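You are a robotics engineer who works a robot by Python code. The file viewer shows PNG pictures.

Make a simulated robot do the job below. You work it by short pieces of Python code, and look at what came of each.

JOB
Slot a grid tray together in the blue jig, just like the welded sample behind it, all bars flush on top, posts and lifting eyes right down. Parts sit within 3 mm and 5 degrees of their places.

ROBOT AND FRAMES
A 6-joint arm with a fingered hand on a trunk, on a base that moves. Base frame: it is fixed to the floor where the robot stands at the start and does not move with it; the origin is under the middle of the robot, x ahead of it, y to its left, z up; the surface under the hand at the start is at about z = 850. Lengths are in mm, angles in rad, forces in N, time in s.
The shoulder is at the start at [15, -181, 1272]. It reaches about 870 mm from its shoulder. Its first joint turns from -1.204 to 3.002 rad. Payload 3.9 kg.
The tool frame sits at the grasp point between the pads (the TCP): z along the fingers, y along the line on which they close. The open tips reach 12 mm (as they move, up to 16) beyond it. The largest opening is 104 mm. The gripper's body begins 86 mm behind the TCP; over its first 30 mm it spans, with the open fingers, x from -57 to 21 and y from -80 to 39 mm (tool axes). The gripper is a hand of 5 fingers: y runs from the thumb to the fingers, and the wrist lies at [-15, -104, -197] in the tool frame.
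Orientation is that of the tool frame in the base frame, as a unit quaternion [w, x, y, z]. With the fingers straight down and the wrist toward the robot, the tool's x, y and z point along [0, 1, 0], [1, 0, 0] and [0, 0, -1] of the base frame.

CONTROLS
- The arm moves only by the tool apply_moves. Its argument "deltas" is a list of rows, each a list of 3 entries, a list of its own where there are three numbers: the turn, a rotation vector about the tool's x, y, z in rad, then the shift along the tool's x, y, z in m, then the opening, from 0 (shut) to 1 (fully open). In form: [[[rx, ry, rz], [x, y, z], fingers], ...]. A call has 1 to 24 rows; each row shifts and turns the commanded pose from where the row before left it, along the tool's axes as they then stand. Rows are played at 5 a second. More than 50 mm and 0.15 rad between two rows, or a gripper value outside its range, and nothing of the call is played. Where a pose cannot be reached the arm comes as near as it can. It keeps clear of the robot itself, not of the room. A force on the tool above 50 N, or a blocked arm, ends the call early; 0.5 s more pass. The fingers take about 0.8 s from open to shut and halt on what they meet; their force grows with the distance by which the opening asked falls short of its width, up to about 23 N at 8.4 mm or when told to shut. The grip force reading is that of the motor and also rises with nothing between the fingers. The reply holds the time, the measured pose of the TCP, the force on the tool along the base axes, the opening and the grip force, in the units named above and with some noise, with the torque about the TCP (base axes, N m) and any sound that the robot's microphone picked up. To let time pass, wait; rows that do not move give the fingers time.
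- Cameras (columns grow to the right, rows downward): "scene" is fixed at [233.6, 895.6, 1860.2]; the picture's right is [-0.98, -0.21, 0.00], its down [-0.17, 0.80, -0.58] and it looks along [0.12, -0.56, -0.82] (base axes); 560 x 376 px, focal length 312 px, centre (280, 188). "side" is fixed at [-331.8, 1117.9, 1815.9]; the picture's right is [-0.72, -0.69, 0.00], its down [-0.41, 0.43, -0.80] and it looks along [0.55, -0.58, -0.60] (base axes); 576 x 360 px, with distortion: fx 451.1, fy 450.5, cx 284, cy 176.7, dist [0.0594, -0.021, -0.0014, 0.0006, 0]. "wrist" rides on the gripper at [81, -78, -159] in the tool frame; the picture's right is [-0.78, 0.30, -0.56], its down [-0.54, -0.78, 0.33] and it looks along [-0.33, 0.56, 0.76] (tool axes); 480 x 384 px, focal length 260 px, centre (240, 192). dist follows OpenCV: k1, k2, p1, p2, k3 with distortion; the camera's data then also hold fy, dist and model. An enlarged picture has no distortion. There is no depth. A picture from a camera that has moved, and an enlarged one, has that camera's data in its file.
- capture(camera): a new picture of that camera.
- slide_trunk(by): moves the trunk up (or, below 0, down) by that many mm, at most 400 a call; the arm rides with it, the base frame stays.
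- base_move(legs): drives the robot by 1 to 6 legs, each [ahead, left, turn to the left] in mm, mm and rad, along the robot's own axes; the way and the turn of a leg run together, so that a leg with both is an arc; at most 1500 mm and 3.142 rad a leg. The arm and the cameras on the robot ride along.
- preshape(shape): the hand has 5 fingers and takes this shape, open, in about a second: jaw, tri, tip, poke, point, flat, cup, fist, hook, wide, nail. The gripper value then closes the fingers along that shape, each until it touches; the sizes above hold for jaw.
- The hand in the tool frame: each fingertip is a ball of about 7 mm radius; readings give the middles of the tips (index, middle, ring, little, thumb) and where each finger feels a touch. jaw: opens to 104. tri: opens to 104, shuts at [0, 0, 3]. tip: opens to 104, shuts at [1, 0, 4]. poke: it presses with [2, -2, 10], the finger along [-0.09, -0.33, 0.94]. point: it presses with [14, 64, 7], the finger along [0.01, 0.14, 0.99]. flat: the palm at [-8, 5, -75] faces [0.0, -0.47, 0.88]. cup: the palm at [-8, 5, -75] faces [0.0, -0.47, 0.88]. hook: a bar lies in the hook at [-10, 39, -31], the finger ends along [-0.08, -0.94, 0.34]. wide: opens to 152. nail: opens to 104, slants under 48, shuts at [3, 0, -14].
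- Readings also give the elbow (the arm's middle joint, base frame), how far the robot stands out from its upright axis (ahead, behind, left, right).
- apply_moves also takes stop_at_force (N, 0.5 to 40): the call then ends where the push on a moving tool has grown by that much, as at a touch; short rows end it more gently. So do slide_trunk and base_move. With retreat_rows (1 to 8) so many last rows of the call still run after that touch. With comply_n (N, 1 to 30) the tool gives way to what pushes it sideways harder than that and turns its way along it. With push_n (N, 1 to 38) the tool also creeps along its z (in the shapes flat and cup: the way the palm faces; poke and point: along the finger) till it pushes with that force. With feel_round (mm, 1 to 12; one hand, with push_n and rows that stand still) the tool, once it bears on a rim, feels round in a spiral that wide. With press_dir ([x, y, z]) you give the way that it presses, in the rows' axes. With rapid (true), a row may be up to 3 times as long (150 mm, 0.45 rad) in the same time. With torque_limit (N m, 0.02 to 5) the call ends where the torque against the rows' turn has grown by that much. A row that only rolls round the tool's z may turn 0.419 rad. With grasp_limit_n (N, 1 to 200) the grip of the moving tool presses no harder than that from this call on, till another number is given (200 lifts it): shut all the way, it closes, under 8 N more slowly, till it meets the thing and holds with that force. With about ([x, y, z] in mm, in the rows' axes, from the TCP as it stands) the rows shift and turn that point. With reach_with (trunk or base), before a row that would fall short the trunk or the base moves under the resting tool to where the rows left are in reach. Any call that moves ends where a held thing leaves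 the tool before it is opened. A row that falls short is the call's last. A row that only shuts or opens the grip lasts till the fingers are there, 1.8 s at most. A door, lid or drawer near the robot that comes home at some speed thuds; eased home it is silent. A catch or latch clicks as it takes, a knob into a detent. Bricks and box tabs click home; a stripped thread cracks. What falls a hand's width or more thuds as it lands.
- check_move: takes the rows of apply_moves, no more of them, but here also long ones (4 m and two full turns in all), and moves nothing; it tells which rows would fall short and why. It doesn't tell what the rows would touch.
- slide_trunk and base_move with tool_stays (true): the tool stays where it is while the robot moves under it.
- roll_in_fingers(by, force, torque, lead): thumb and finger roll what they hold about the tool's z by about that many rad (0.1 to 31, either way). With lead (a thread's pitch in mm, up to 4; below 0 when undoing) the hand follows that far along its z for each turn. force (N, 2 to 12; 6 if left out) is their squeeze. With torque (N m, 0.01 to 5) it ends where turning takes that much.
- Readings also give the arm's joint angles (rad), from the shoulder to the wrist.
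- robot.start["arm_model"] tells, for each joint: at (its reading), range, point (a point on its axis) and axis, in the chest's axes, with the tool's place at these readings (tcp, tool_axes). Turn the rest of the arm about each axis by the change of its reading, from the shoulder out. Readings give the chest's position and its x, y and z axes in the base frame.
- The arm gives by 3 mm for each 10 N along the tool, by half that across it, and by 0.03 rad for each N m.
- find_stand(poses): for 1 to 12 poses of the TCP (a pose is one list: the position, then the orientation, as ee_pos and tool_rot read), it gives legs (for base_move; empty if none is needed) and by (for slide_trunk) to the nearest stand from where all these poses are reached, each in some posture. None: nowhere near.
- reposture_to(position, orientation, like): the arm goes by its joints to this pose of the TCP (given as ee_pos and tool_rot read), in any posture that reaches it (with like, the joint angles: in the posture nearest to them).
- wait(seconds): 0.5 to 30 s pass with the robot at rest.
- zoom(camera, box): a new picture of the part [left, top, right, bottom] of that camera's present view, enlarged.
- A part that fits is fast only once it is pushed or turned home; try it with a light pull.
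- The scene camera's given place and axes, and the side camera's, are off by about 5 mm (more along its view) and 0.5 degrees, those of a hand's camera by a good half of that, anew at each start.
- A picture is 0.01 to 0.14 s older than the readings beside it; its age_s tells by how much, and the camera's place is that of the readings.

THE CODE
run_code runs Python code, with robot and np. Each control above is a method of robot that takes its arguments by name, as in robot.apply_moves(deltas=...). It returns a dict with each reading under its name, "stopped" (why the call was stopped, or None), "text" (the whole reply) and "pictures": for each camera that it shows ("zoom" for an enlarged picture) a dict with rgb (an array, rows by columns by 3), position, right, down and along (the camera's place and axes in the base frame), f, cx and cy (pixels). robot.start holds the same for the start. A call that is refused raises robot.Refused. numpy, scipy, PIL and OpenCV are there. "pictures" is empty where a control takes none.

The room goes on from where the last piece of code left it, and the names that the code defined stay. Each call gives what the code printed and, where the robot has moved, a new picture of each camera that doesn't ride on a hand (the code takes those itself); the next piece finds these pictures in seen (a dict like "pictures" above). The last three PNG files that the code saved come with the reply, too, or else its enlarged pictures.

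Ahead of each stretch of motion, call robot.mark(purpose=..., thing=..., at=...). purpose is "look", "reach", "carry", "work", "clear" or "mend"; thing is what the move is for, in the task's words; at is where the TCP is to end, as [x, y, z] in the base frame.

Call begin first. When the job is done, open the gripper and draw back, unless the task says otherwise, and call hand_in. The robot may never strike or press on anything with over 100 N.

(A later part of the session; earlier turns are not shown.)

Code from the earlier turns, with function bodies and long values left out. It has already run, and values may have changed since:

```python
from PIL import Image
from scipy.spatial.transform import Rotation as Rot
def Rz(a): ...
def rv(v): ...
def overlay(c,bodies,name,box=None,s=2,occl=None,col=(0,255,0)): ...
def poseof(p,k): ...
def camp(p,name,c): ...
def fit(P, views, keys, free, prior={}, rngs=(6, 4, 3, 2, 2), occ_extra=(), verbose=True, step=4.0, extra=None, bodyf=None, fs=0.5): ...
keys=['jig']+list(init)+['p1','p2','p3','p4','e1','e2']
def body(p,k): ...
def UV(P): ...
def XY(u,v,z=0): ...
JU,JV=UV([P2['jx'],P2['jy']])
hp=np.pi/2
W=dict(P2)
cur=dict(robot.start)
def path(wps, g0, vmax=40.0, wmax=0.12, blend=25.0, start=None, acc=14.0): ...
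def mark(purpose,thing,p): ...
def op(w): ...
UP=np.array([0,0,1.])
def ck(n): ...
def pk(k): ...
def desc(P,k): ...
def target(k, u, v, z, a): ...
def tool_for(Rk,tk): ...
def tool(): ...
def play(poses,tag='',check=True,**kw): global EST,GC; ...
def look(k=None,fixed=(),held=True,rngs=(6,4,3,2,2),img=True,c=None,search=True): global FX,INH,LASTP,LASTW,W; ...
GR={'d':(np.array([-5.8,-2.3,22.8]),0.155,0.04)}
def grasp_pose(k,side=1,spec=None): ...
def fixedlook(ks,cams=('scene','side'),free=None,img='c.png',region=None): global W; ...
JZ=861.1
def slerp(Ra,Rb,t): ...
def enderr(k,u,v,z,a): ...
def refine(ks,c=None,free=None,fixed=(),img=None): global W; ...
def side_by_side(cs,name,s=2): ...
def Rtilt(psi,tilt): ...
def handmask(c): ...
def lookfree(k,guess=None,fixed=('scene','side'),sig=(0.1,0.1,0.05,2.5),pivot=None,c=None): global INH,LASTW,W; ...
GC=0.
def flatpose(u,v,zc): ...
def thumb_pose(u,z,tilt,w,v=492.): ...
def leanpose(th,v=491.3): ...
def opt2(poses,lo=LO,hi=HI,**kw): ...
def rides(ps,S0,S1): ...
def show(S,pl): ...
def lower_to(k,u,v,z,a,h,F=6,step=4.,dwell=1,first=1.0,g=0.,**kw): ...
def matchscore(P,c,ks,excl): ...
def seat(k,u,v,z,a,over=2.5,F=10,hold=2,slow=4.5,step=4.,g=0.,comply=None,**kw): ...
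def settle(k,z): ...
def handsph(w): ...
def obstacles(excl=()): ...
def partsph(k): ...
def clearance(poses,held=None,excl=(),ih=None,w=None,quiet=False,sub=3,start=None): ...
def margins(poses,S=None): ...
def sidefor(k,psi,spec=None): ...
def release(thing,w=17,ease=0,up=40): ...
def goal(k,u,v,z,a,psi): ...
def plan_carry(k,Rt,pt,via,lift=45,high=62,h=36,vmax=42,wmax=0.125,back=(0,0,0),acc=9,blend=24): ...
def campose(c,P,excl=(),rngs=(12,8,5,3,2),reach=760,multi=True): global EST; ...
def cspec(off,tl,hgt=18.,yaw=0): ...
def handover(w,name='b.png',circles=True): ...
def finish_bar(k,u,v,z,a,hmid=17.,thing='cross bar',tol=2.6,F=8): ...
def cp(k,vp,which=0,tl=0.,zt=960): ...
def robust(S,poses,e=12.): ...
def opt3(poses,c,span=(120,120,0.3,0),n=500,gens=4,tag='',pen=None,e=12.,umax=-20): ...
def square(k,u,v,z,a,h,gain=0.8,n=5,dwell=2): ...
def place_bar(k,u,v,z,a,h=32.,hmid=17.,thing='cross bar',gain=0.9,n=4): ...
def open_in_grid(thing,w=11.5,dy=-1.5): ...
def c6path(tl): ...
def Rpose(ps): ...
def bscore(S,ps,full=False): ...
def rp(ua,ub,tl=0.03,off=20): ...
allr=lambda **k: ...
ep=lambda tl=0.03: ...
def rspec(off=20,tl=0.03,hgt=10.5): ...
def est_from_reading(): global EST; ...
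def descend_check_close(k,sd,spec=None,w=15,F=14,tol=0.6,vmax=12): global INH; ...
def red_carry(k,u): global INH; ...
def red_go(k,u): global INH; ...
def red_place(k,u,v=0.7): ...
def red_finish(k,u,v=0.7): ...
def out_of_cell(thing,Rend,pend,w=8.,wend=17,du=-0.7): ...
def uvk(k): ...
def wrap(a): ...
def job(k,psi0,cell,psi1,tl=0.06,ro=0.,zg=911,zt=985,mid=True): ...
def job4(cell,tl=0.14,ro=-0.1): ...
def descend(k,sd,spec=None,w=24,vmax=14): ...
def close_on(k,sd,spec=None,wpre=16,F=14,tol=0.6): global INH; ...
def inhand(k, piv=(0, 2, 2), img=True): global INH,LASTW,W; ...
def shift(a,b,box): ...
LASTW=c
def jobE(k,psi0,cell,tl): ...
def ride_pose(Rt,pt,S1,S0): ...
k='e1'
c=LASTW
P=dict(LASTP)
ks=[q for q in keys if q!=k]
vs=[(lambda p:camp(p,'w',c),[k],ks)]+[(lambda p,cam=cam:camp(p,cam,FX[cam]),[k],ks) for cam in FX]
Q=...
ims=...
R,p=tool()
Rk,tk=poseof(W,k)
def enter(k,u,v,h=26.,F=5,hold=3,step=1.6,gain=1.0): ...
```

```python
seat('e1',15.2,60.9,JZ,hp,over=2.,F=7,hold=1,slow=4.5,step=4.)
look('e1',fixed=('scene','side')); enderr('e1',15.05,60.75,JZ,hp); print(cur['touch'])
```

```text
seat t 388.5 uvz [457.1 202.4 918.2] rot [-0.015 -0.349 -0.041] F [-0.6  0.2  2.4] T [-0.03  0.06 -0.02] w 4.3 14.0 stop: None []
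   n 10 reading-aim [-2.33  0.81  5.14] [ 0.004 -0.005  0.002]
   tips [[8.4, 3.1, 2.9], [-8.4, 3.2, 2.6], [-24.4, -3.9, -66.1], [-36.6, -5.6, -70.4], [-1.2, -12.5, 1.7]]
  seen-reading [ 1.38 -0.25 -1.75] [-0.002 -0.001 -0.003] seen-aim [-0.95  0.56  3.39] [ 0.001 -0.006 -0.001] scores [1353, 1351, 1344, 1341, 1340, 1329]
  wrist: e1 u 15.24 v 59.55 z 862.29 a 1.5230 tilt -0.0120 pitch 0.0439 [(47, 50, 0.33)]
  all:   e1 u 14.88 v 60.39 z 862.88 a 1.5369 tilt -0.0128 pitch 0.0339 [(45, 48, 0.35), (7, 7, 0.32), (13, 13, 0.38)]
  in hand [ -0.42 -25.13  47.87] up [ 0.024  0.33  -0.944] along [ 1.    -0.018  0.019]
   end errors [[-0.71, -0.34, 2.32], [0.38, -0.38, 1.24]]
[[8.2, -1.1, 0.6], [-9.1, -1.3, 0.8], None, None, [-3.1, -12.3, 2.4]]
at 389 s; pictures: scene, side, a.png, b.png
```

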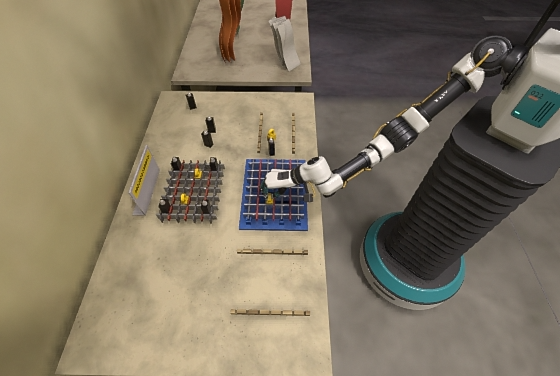

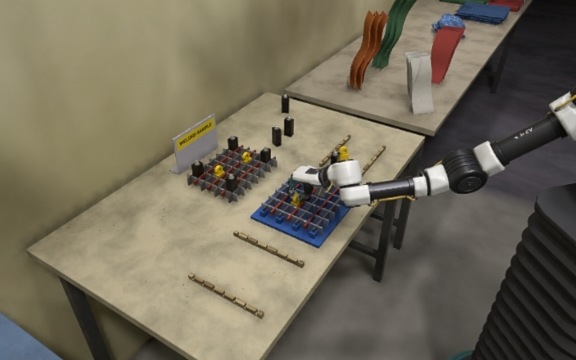

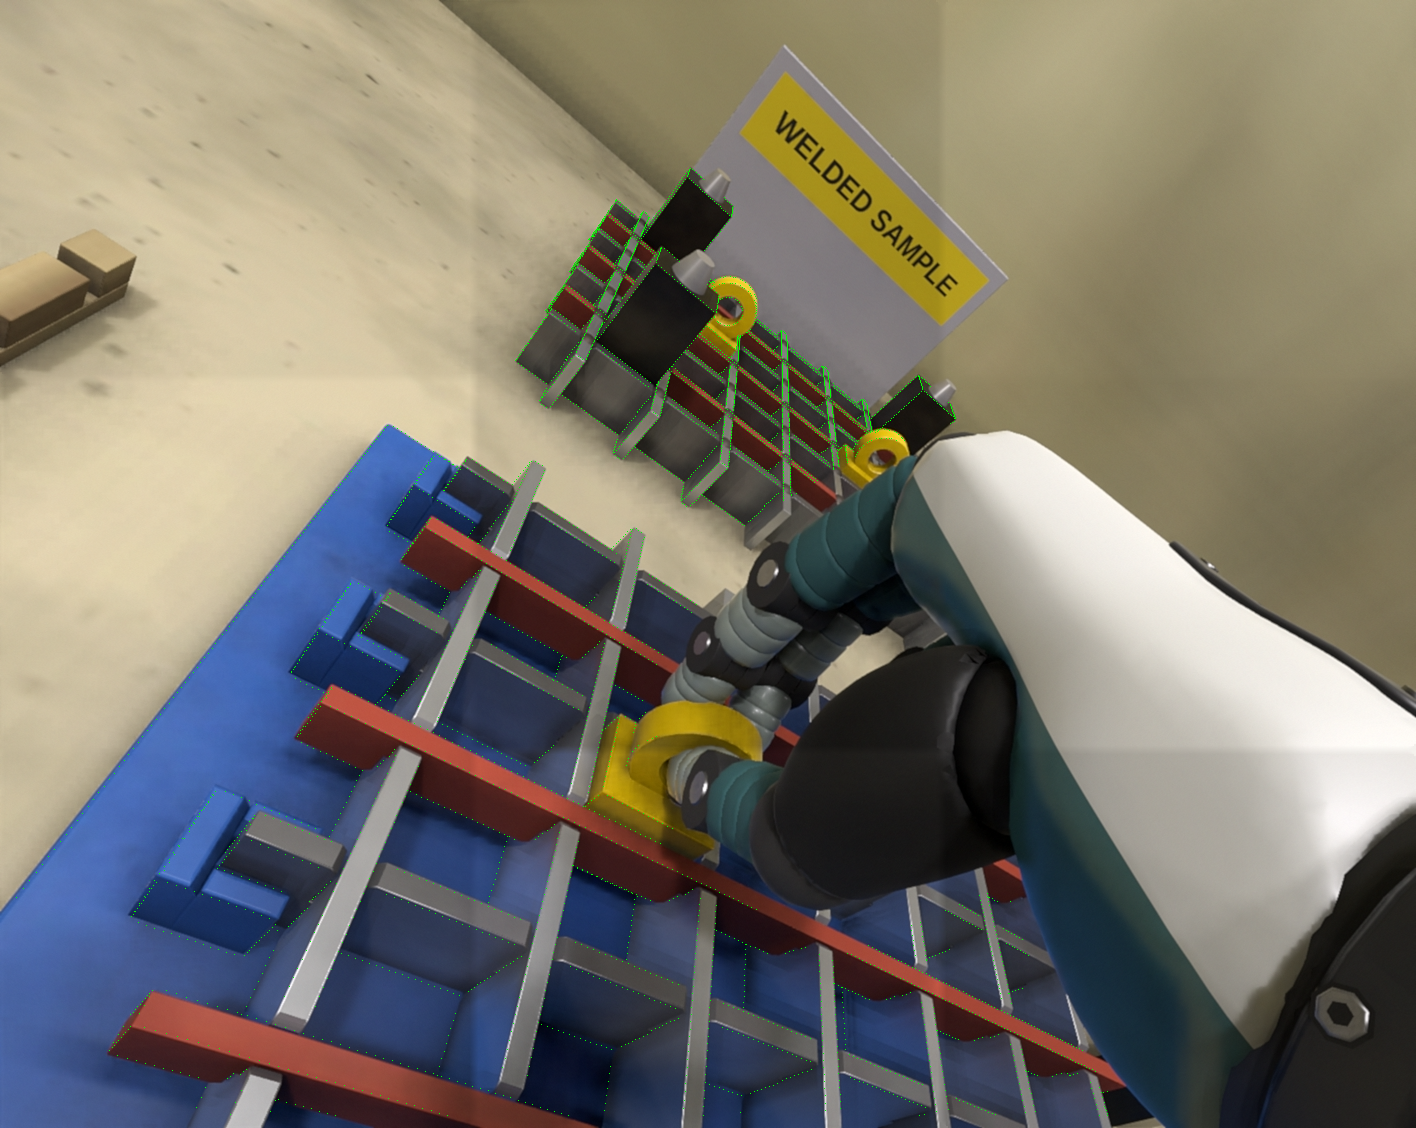

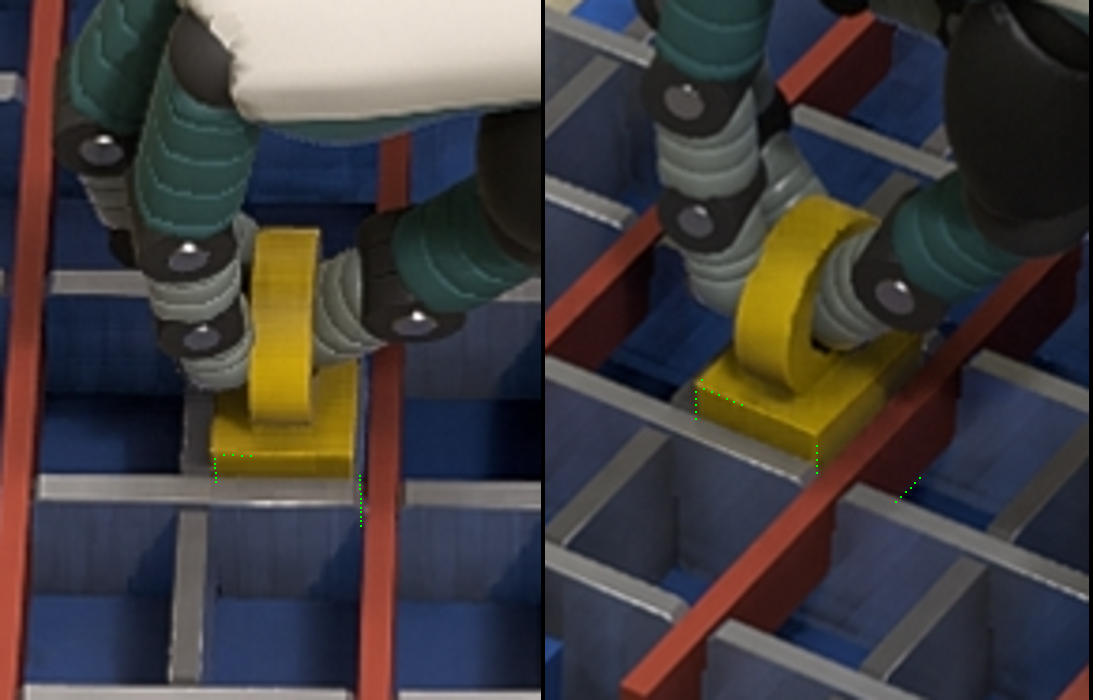

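```python
def unhook():
    R,p=tool(); mark('clear','lifting eye',p+UP*40)
    play([(R,p+UP*0.8,0.),(R,p+UP*0.8,op(24)),(R,p+UP*2.5+XY(-2.5,0,0),op(33)),(R,p+UP*4.5+XY(-5,0,0),op(36))],'open',check=False); print('   tips',cur['fingertips'],cur.get('touch'))
unhook(); INH=None
look(None,img=False); settle('e1',JZ); refine(['e1'],free=pk('e1'),fixed=('scene','side'),img='a.png')
GR['e']=([-0.4,-25.5,50.4],0,0.36)
sd=sidefor('e2',-0.7); Rg,pg,ih=grasp_pose('e2',sd); print(UV(pg),UV(Rg[:,1]))
```

```text
open t 390.5 uvz [453.2 202.3 919.2] rot [-0.017 -0.345 -0.039] F [0.9 0.5 0.5] T [-0.01  0.01  0.02] w 35.2 0.0 stop: None []
   n 4 reading-aim [-0.29  0.09 -1.75] [-0.     0.004  0.003]
   tips [[9.0, 24.9, 4.7], [-7.7, 24.7, 4.3], [-25.2, -7.7, -54.0], [-36.8, -8.8, -62.5], [1.2, -26.9, 4.0]] None
  seen-reading [-0.07 -0.26 -1.29] [-0.    -0.003 -0.004] seen-aim [-0.36 -0.18 -3.04] [-0.001  0.001 -0.   ] scores [1404, 1401, 1384, 1380, 1376, 1372]
   e1 u 15.22 v 60.96 z 862.11 a 1.5588 tilt -0.0034 pitch 0.0063 [(110, 114, 0.38), (8, 8, 0.38), (10, 10, 0.22)]
[ 463.598 -149.063  906.056] [ 0.696 -0.633  0.339]
at 391 s; pictures: scene, side, a.png
```

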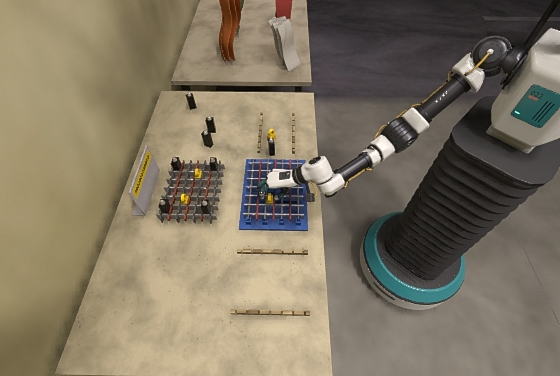

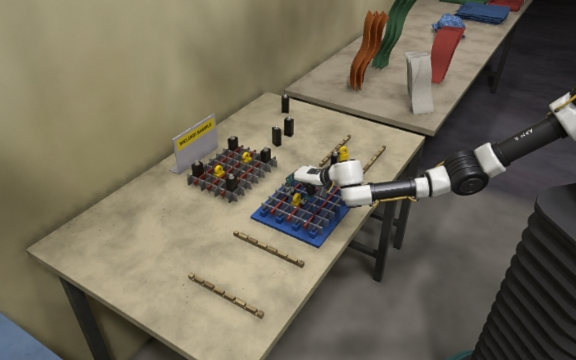

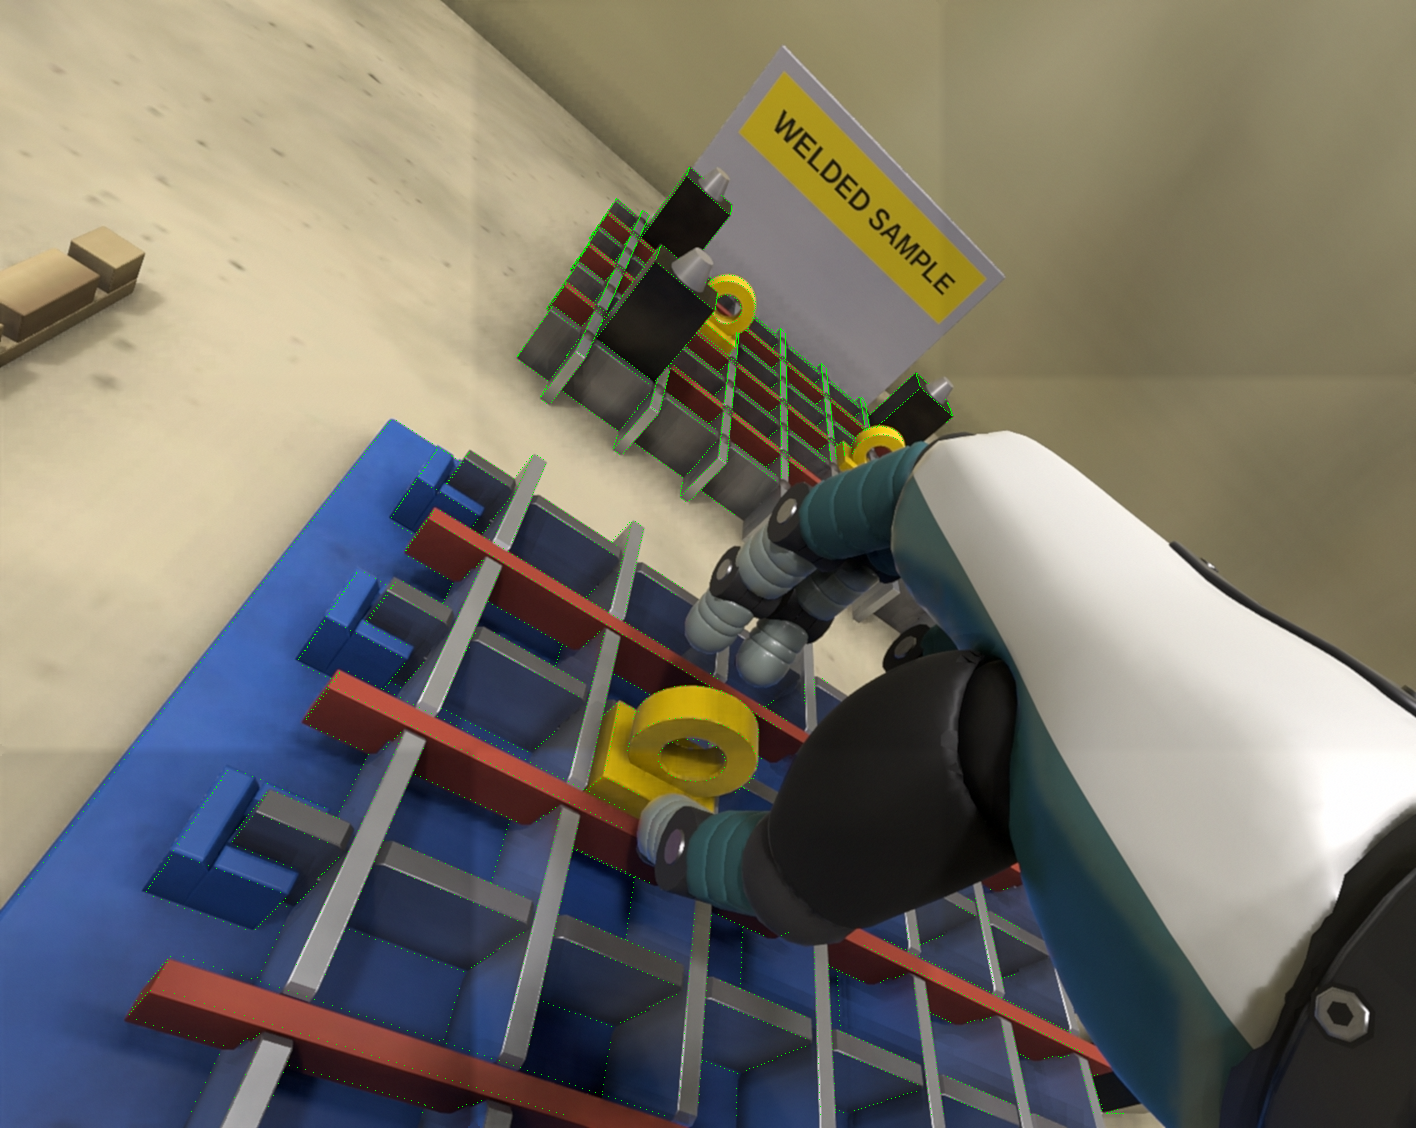

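```python
R,p=tool()
ps=path([(R,p+UP*22+XY(-2,0,0),op(37)),(slerp(R,Rg,0.1),p+UP*48+XY(-2,-35,0),op(38)),(slerp(R,Rg,0.8),XY(452,-85,972),op(40)),(Rg,pg+UP*58+XY(0,8,0),op(40)),(Rg,pg+UP*30,op(40))],GC,vmax=40,acc=7,blend=12)
print(len(ps),margins(ps)); cl=clearance(ps[3:],start=ps[2]); clearance([(Rg,pg,op(40))],start=ps[-1],sub=6)
assert cl[0][1][0]>7
mark('reach','lifting eye',pg)
play(ps+[ps[-1]],'reach')
look(None); refine(['e2','p1'],fixed=('scene','side')); fixedlook(['e1'],free=pk('e1'))
```

```text
16 [0.42, 0.42, 0.42, 0.42, 0.44, 0.47, 0.51, 0.55, 0.59, 0.63, 0.67, 0.65, 0.6, 0.57, 0.56, 0.55]
   clearance [('e2', (7.5, 12, (0, -28, 6))), ('e1', (14.9, 0, (0, -27, 6))), ('p1', (16.5, 8, (0, -28, 6))), ('c2', (39.8, 0, (0, -27, 6))), ('r2', (40.2, 0, (0, -27, 6)))]
   clearance [('e2', (0.7, 0, (0, -28, 6))), ('p1', (20.4, 0, (5, -37, -41))), ('d3', (106.6, 0, (4, -60, -104))), ('r2', (106.6, 0, (81, -78, -159))), ('r3', (108.0, 0, (4, -60, -104)))]
reach t 394.2 uvz [ 467.3 -147.9  935.7] rot [-0.13  -0.323 -0.725] F [1.  0.7 0. ] T [-0.03 -0.03  0.02] w 38.1 0.1 stop: None []
   n 17 reading-aim [ 3.74  1.13 -0.36] [-0.001  0.007  0.004]
  seen-reading [-1.6  -1.48  0.09] [ 0.001  0.002 -0.004] seen-aim [ 2.14 -0.35 -0.26] [-0.     0.009  0.001] scores [243, 242, 242, 241, 240, 237]
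   e2 u 21.91 v -285.92 z 850.00 a 0.8472 tilt 0.0000 pitch 0.0000 [(115, 116, 0.44), (17, 17, 0.53), None]
   p1 u 18.92 v -208.41 z 850.00 a 1.7870 tilt 0.0000 pitch 0.0000 [(123, 126, 0.33), (110, 113, 0.19), (72, 72, 0.31)]
   e1 u 16.02 v 60.12 z 861.75 a 1.5731 tilt -0.0020 pitch 0.0066 [(154, 162, 0.42), (133, 133, 0.28)]
at 394 s; pictures: scene, side, a.png, c.png
```

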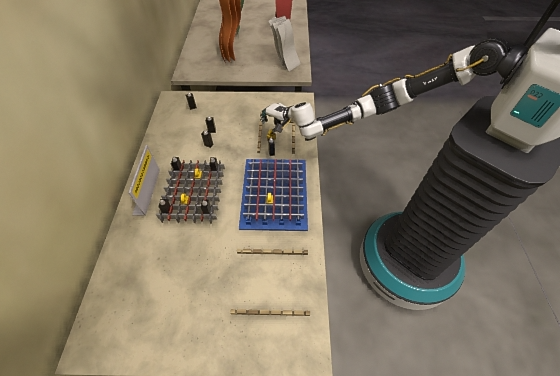

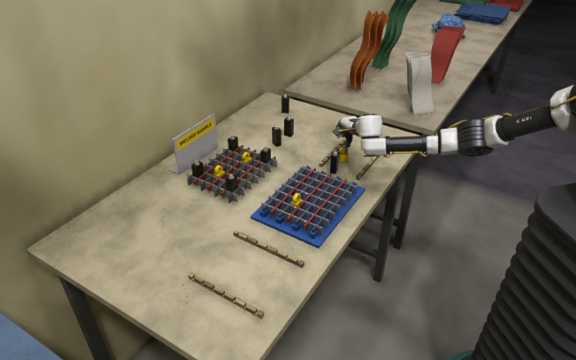

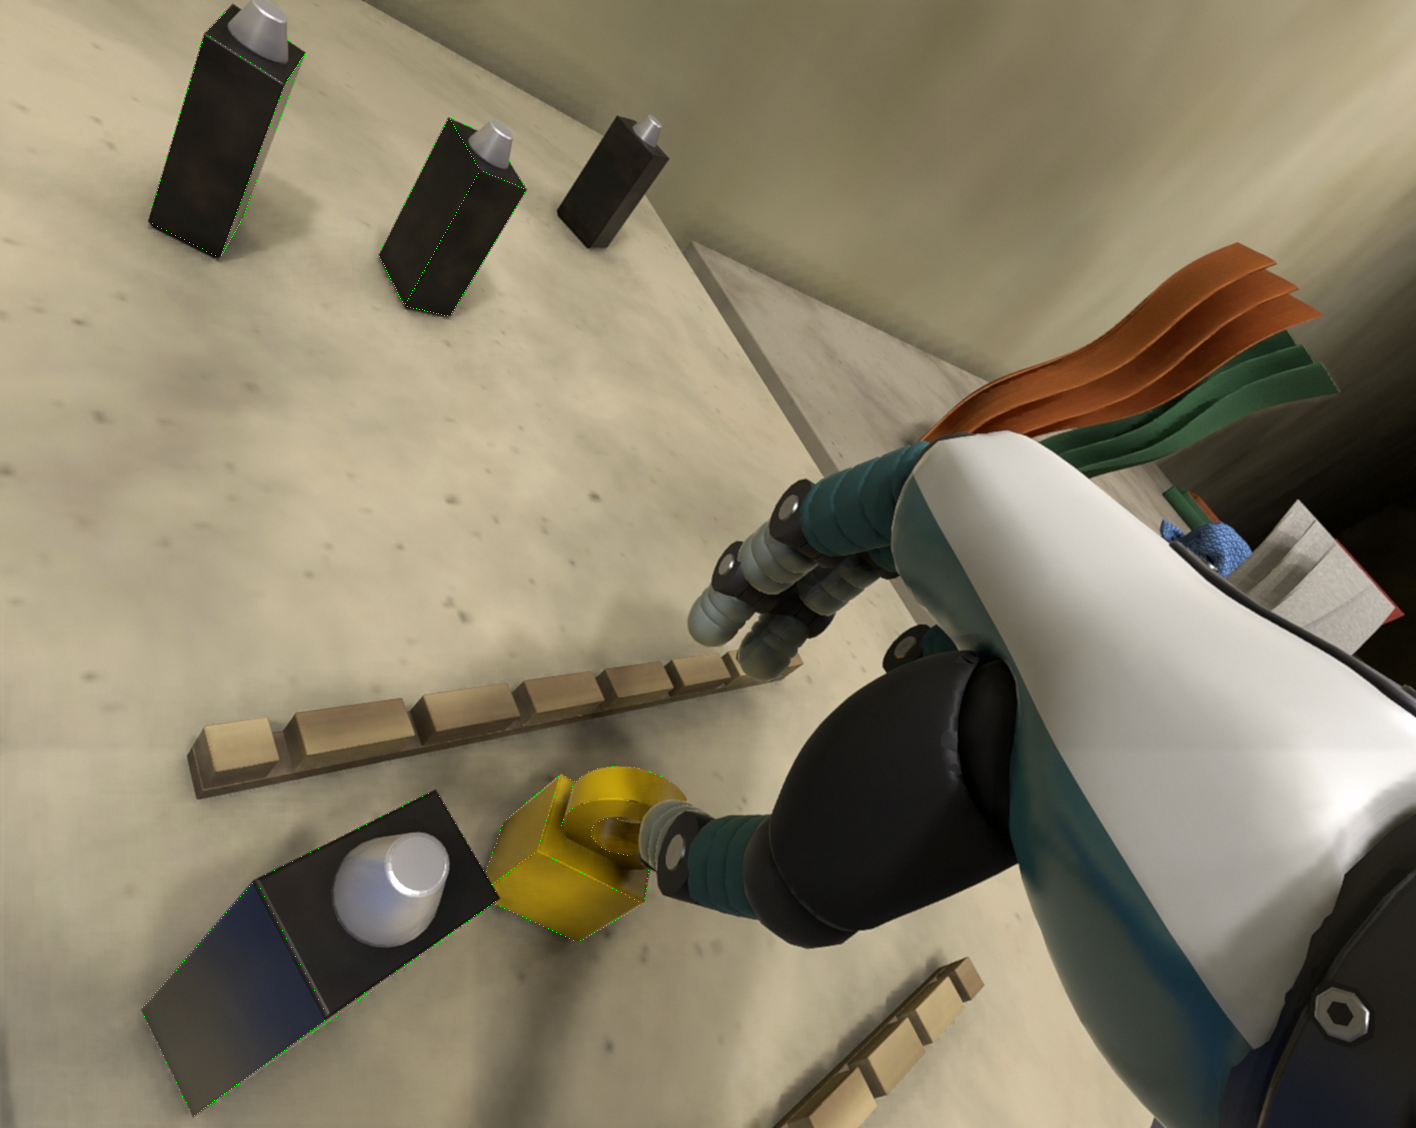

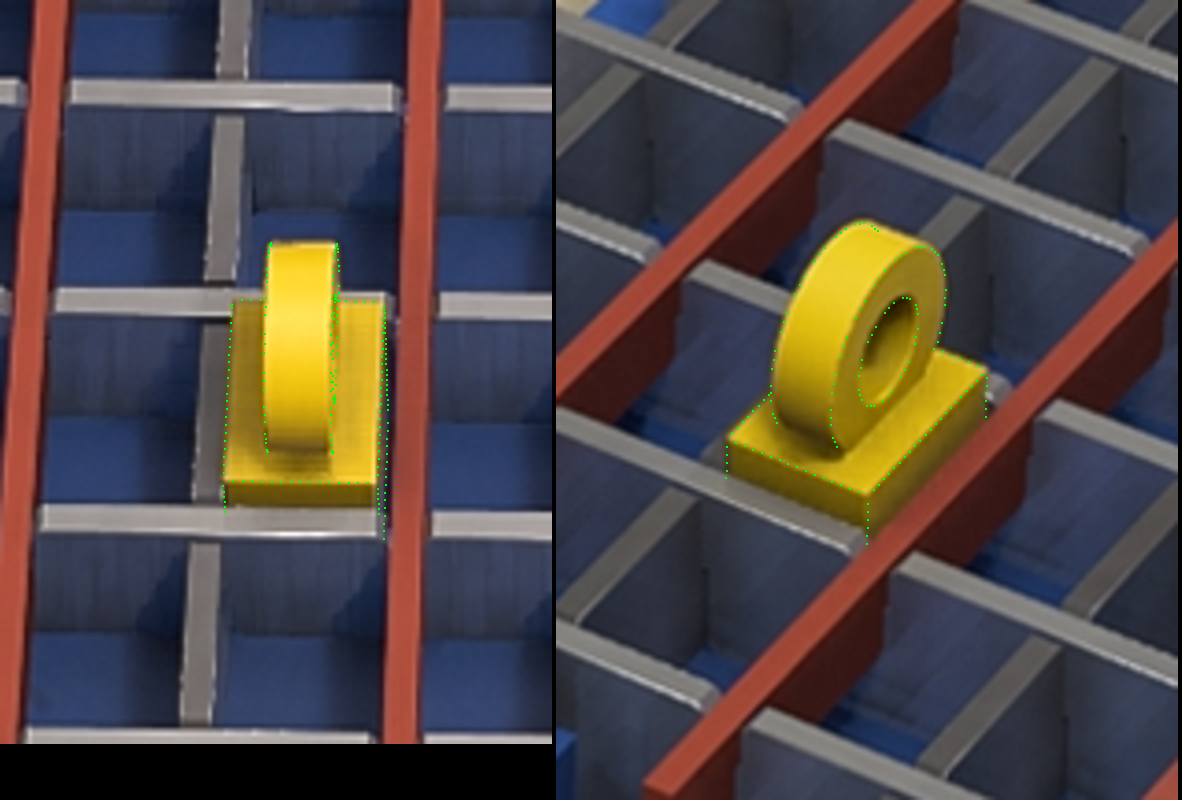

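```python
settle('e1',JZ); W['e1.x'],W['e1.y']=XY(JU+15.4,JV+60.8,0)[:2]
Rg,pg,ih=grasp_pose('e2',sd); yh=Rg[:,1]*[1,1,0]; yh/=np.linalg.norm(yh)
ps=path([(Rg,pg+UP*18-yh*2,op(42)),(Rg,pg-yh*1.5+UP*0.5,op(42))],GC,vmax=12,acc=5,blend=4)
play(ps+[ps[-1]],'descend'); look(None); R,p=tool(); print('   error',UV(p-pg).round(2),(p-pg)@yh,cur['fingertips'],cur.get('touch'))
```

```text
descend t 395.4 uvz [ 463.3 -147.4  906.8] rot [-0.122 -0.33  -0.711] F [0.  0.  0.1] T [ 0.01  0.01 -0.03] w 39.1 0.0 stop: None []
   n 6 reading-aim [0.62 0.67 0.24] [0.002 0.    0.006]
  seen-reading [-0.71 -1.66 -0.66] [-0.003  0.002 -0.001] seen-aim [-0.09 -1.   -0.41] [-0.     0.002  0.005] scores [216, 216, 215, 215, 214, 205]
   error [-1.21 -0.    0.09] -0.9079722176430132 [[8.4, 28.3, 3.8], [-7.5, 27.4, 4.7], [-25.2, -7.7, -54.0], [-36.8, -8.8, -62.5], [0.0, -28.6, 2.8]] None
at 395 s; pictures: scene, side, a.png
```

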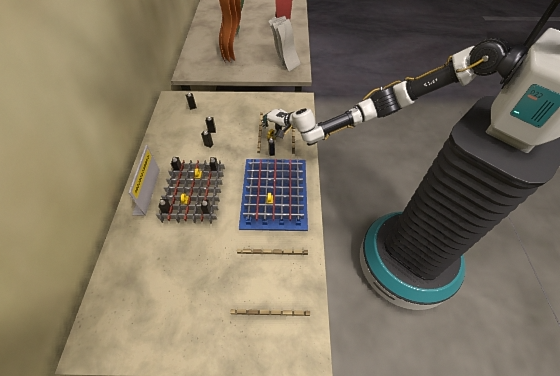

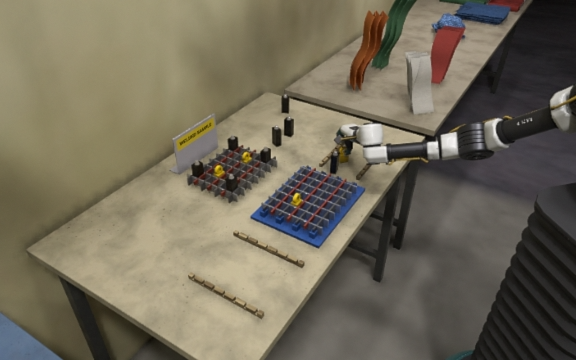

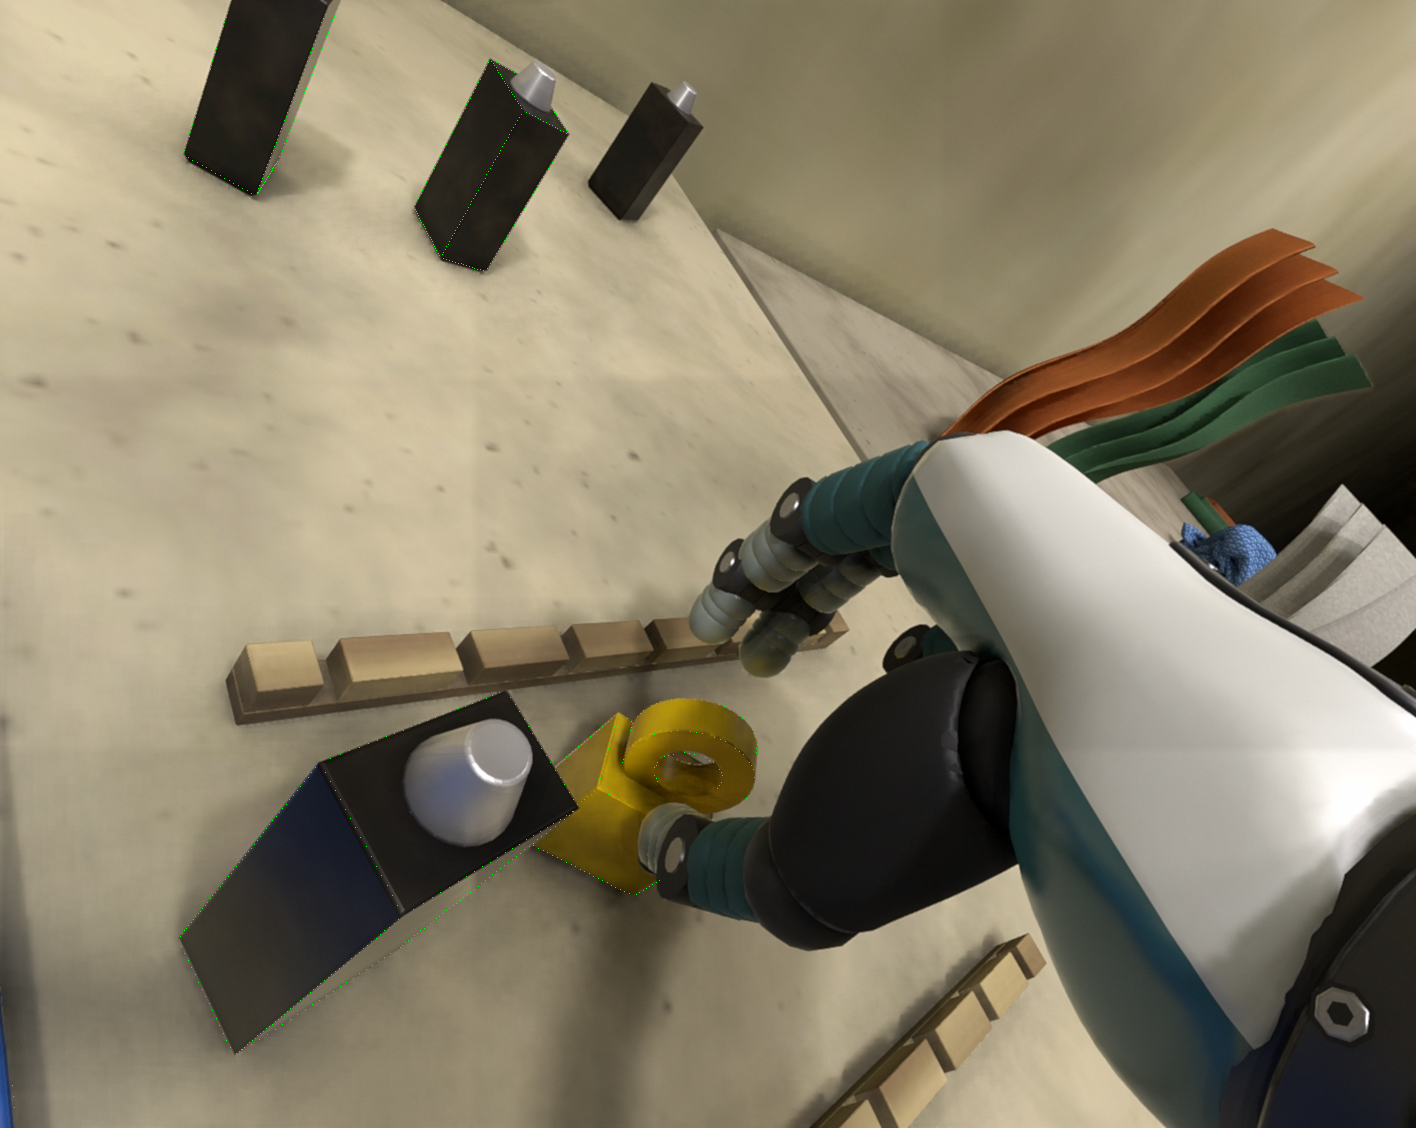

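```python
pg2=pg-yh*0.6
play([(Rg,pg2,op(34)),(Rg,pg2,0.)],'close',grasp_limit_n=14); INH=ih; print(cur['fingertips'],cur.get('touch'))
look('e2');
```

```text
close t 397.7 uvz [ 463.5 -146.6  905.6] rot [-0.119 -0.333 -0.72 ] F [-0.2  0.6  0.7] T [0.02 0.03 0.02] w 0.0 14.3 stop: None []
   n 2 reading-aim [ 0.19  2.03 -0.46] [ 0.004 -0.005 -0.002]
[[7.8, 1.1, 3.8], [-8.9, 2.9, 3.1], [-24.4, -6.7, -59.2], [-35.8, -7.3, -65.0], [-1.8, -13.4, 3.9]] [[7.1, -2.4, -4.8], [-10.3, -0.2, 1.1], None, None, [1.3, -12.6, -0.7]]
  seen-reading [-0.05 -1.98 -0.27] [-0.004 -0.002 -0.002] seen-aim [ 0.14  0.05 -0.73] [ 0.001 -0.006 -0.004] scores [164, 163, 163, 160, 156, 151]
  wrist: e2 u 22.69 v -287.85 z 848.31 a 0.9787 tilt -0.0356 pitch -0.0042 [(65, 72, 0.14)]
  in hand [ -1.76 -23.78  52.02] up [-0.004  0.31  -0.951] along [ 0.991 -0.127 -0.046]
at 398 s; pictures: scene, side, a.png
```

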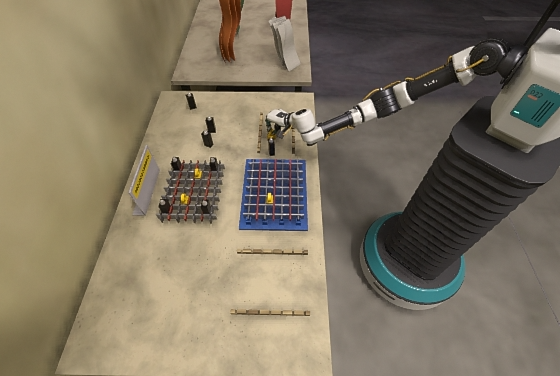

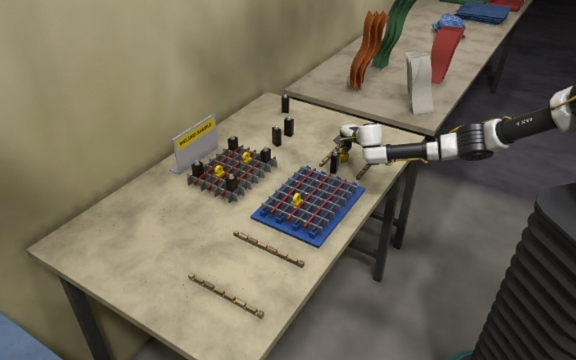

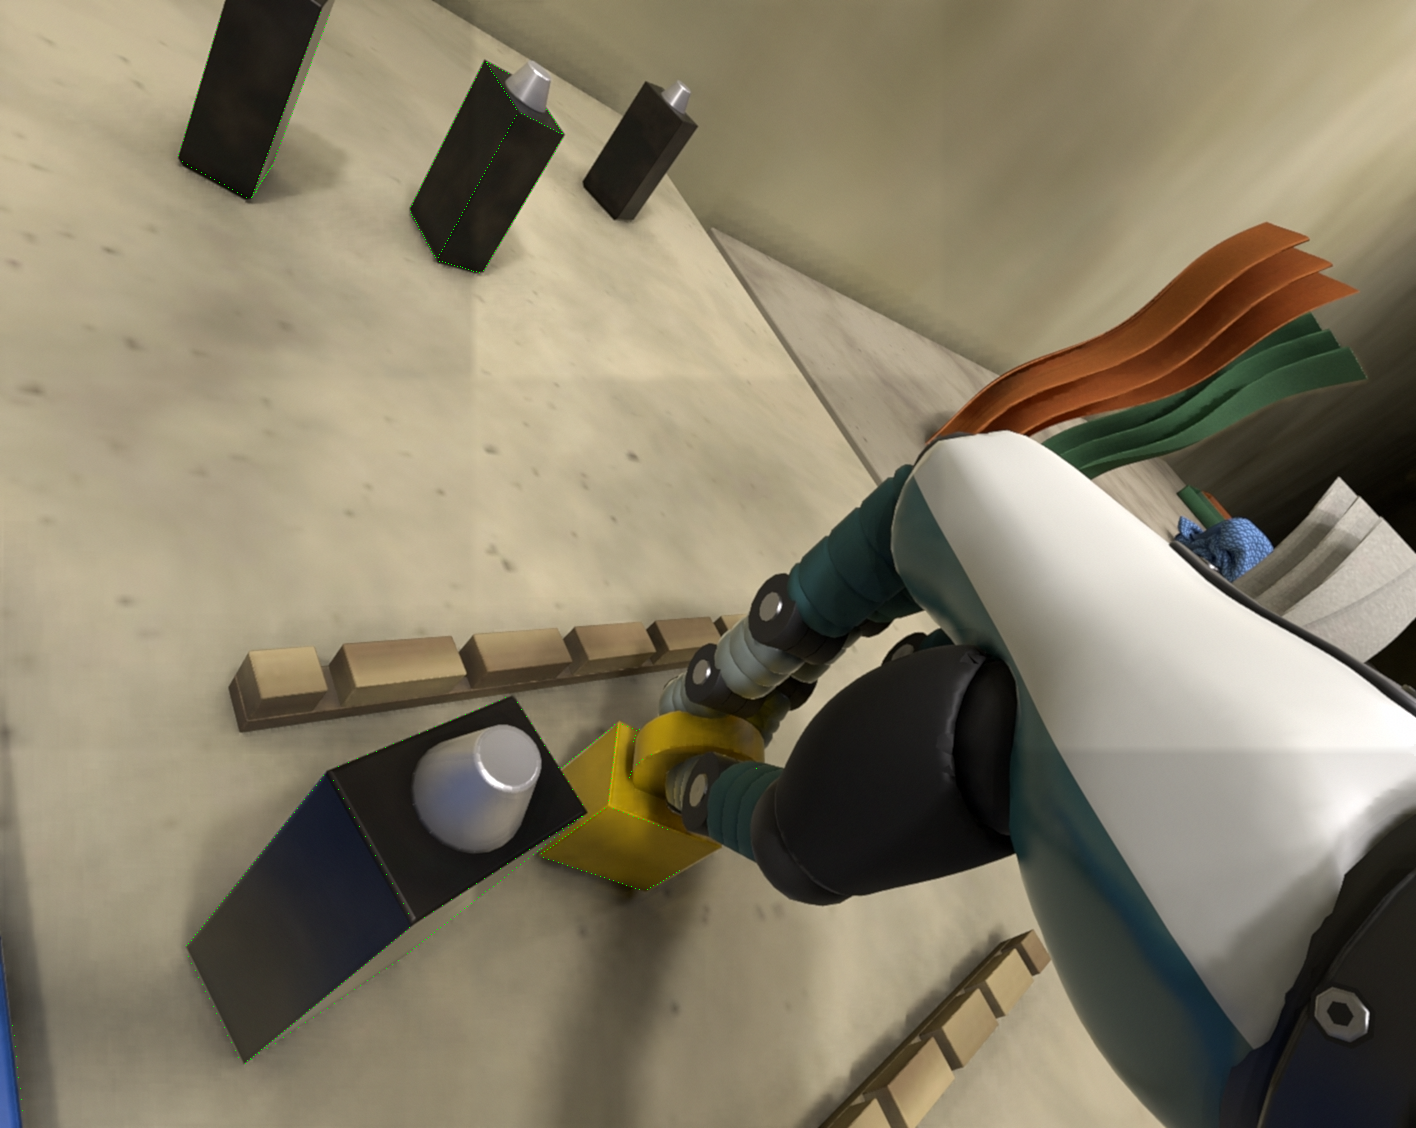

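```python
INH=(rv([0,0,0.03])@INH[0],np.array([-1.2,-25.,51.]))
Rt,pt=goal('e2',-15.1,-59.25,JZ,hp,0); R,p=tool(); print(UV(pt),UV(Rt[:,1]))
ps=path([(R,p+UP*16,0.),(slerp(R,Rt,0.15),XY(440,-140,950),0.),(slerp(R,Rt,0.45),XY(402,-95,968),0.),(slerp(R,Rt,0.7),XY(402,-35,972),0.),(Rt,pt+UP*54+XY(0,-14,0),0.),(Rt,pt+UP*40,0.)],0.,vmax=26,wmax=0.08,acc=5,blend=12)
print(len(ps),margins(ps)); cl=clearance(ps,held='e2',w=4)
assert cl[0][1][0]>7
mark('carry','lifting eye',pt)
play(ps+[ps[-1]],'carry'); print(cur['fingertips'],cur.get('touch'))
look('e2',fixed=('scene','side')); enderr('e2',-15.1,-59.25,JZ,hp)
```

```text
[429.462  83.032 917.312] [ 0.946 -0.097  0.309]
17 [0.45, 0.5, 0.59, 0.65, 0.67, 0.65, 0.6, 0.64, 0.7, 0.68, 0.63, 0.6, 0.57, 0.55, 0.53, 0.52, 0.51]
   clearance [('d3', (10.0, 16, 'part')), ('r2', (10.0, 16, 'part')), ('c4', (10.0, 16, 'part')), ('c5', (10.0, 16, 'part')), ('p1', (23.3, 0, (5, -30, -46)))]
carry t 401.5 uvz [429.6  84.5 960. ] rot [-0.026 -0.313 -0.1  ] F [ 0.5 -0.8 -2.1] T [-0.03 -0.04 -0.02] w 0.0 14.0 stop: None []
   n 18 reading-aim [0.14 1.5  2.69] [0.004 0.001 0.005]
[[7.9, 0.4, 3.1], [-8.2, 2.7, 2.8], [-25.1, -3.4, -66.5], [-36.7, -6.3, -70.1], [-0.5, -12.2, 2.7]] [[8.7, -2.5, -3.2], [-8.0, -2.0, 1.5], None, None, [-1.5, -12.0, -0.1]]
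  seen-reading [-0.94 -0.47 -1.85] [ 0.    -0.001 -0.003] seen-aim [-0.8   1.03  0.83] [ 0.004 -0.     0.002] scores [2191, 2189, 2185, 2183, 2183, 2171]
  wrist: e2 u -10.05 v -51.23 z 905.34 a 1.5485 tilt -0.1037 pitch -0.0787 [(88, 88, 0.3)]
  all:   e2 u -9.56 v -51.54 z 904.50 a 1.5451 tilt -0.0995 pitch -0.0878 [(88, 88, 0.35), (53, 53, 0.27), (77, 78, 0.42)]
  in hand [  5.89 -18.84  50.23] up [-0.105  0.219 -0.97 ] along [ 0.992 -0.049 -0.118]
   end errors [[5.2, 7.78, 42.0], [5.88, 7.65, 44.8]]
at 402 s; pictures: scene, side, a.png, b.png
```

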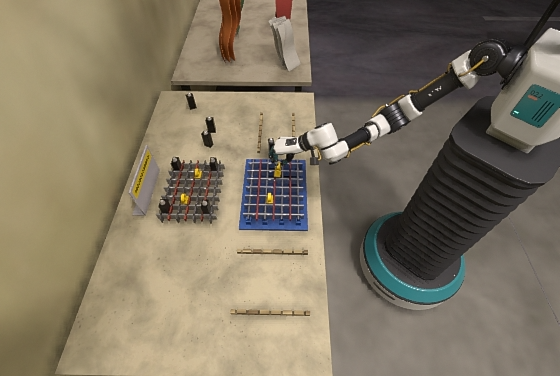

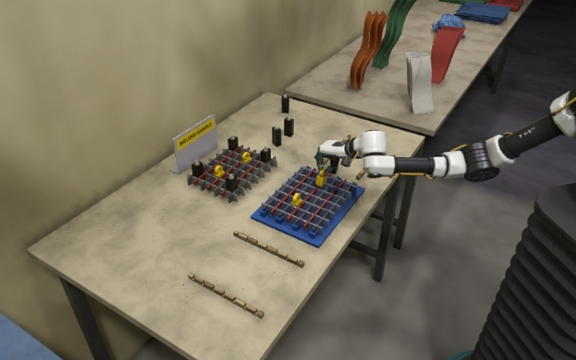

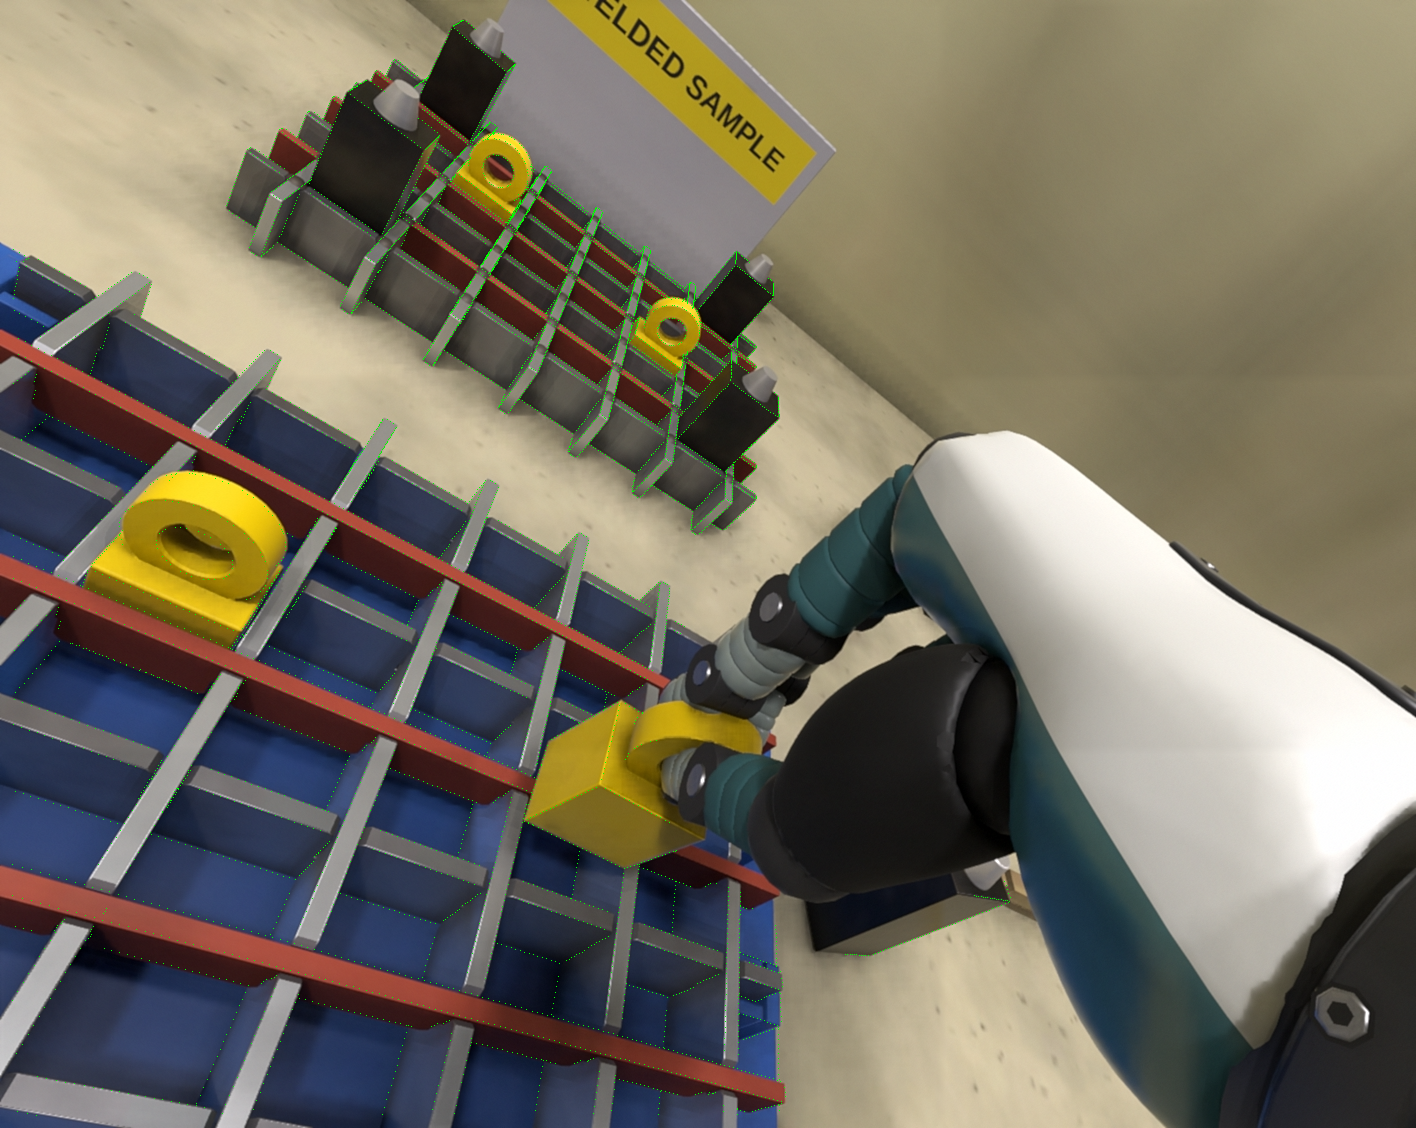

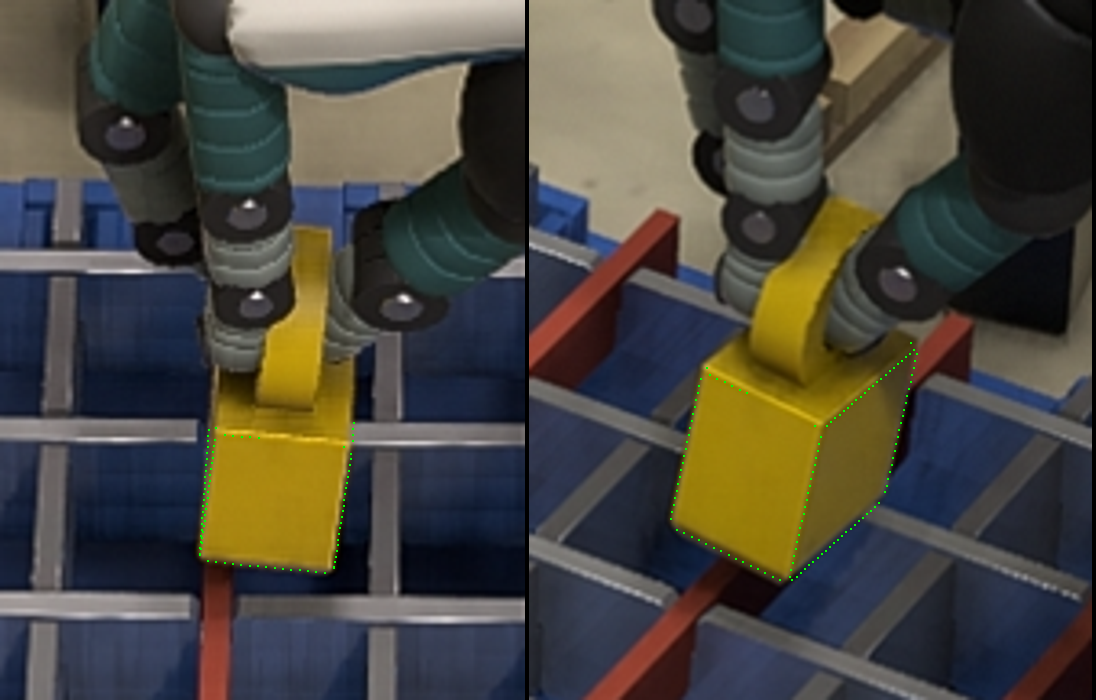

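```python
Rt,pt=tool_for(*target('e2',-15.1,-59.25,JZ,hp)); print(margins([(Rt,pt+UP*35,0),(Rt,pt,0)]))
square('e2',-15.1,-59.25,JZ,hp,34.5,gain=1.0,n=6,dwell=1)
look('e2',fixed=('scene','side')); enderr('e2',-15.1,-59.25,JZ,hp)
```

```text
[0.51, 0.48]
align t 403.0 uvz [429.2  81.8 950.5] rot [-0.113 -0.218 -0.061] F [-0.4 -0.3 -3.1] T [-0.01 -0.03 -0.01] w 0.0 13.5 stop: None []
   n 7 reading-aim [0.56 0.65 1.44] [-0.001 -0.001  0.001]
   tips [[9.5, 1.1, 3.9], [-8.2, 2.7, 2.8], [-25.1, -3.4, -66.5], [-36.7, -6.3, -70.1], [0.8, -11.9, 2.7]]
  seen-reading [-0.91 -0.47 -1.15] [-0.001 -0.    -0.006] seen-aim [-0.35  0.19  0.29] [-0.001 -0.001 -0.005] scores [2115, 2115, 2113, 2110, 2108, 2097]
  wrist: e2 u -15.27 v -58.25 z 896.23 a 1.5385 tilt 0.0054 pitch -0.0063 [(78, 78, 0.17)]
  all:   e2 u -15.35 v -58.22 z 896.63 a 1.5427 tilt 0.0031 pitch -0.0016 [(78, 78, 0.22), (51, 51, 0.28), (72, 72, 0.49)]
  in hand [  6.68 -18.68  49.4 ] up [-0.107  0.223 -0.969] along [ 0.993 -0.026 -0.116]
   end errors [[-0.7, 1.03, 35.51], [0.2, 1.02, 35.56]]
at 403 s; pictures: scene, side, a.png, b.png
```

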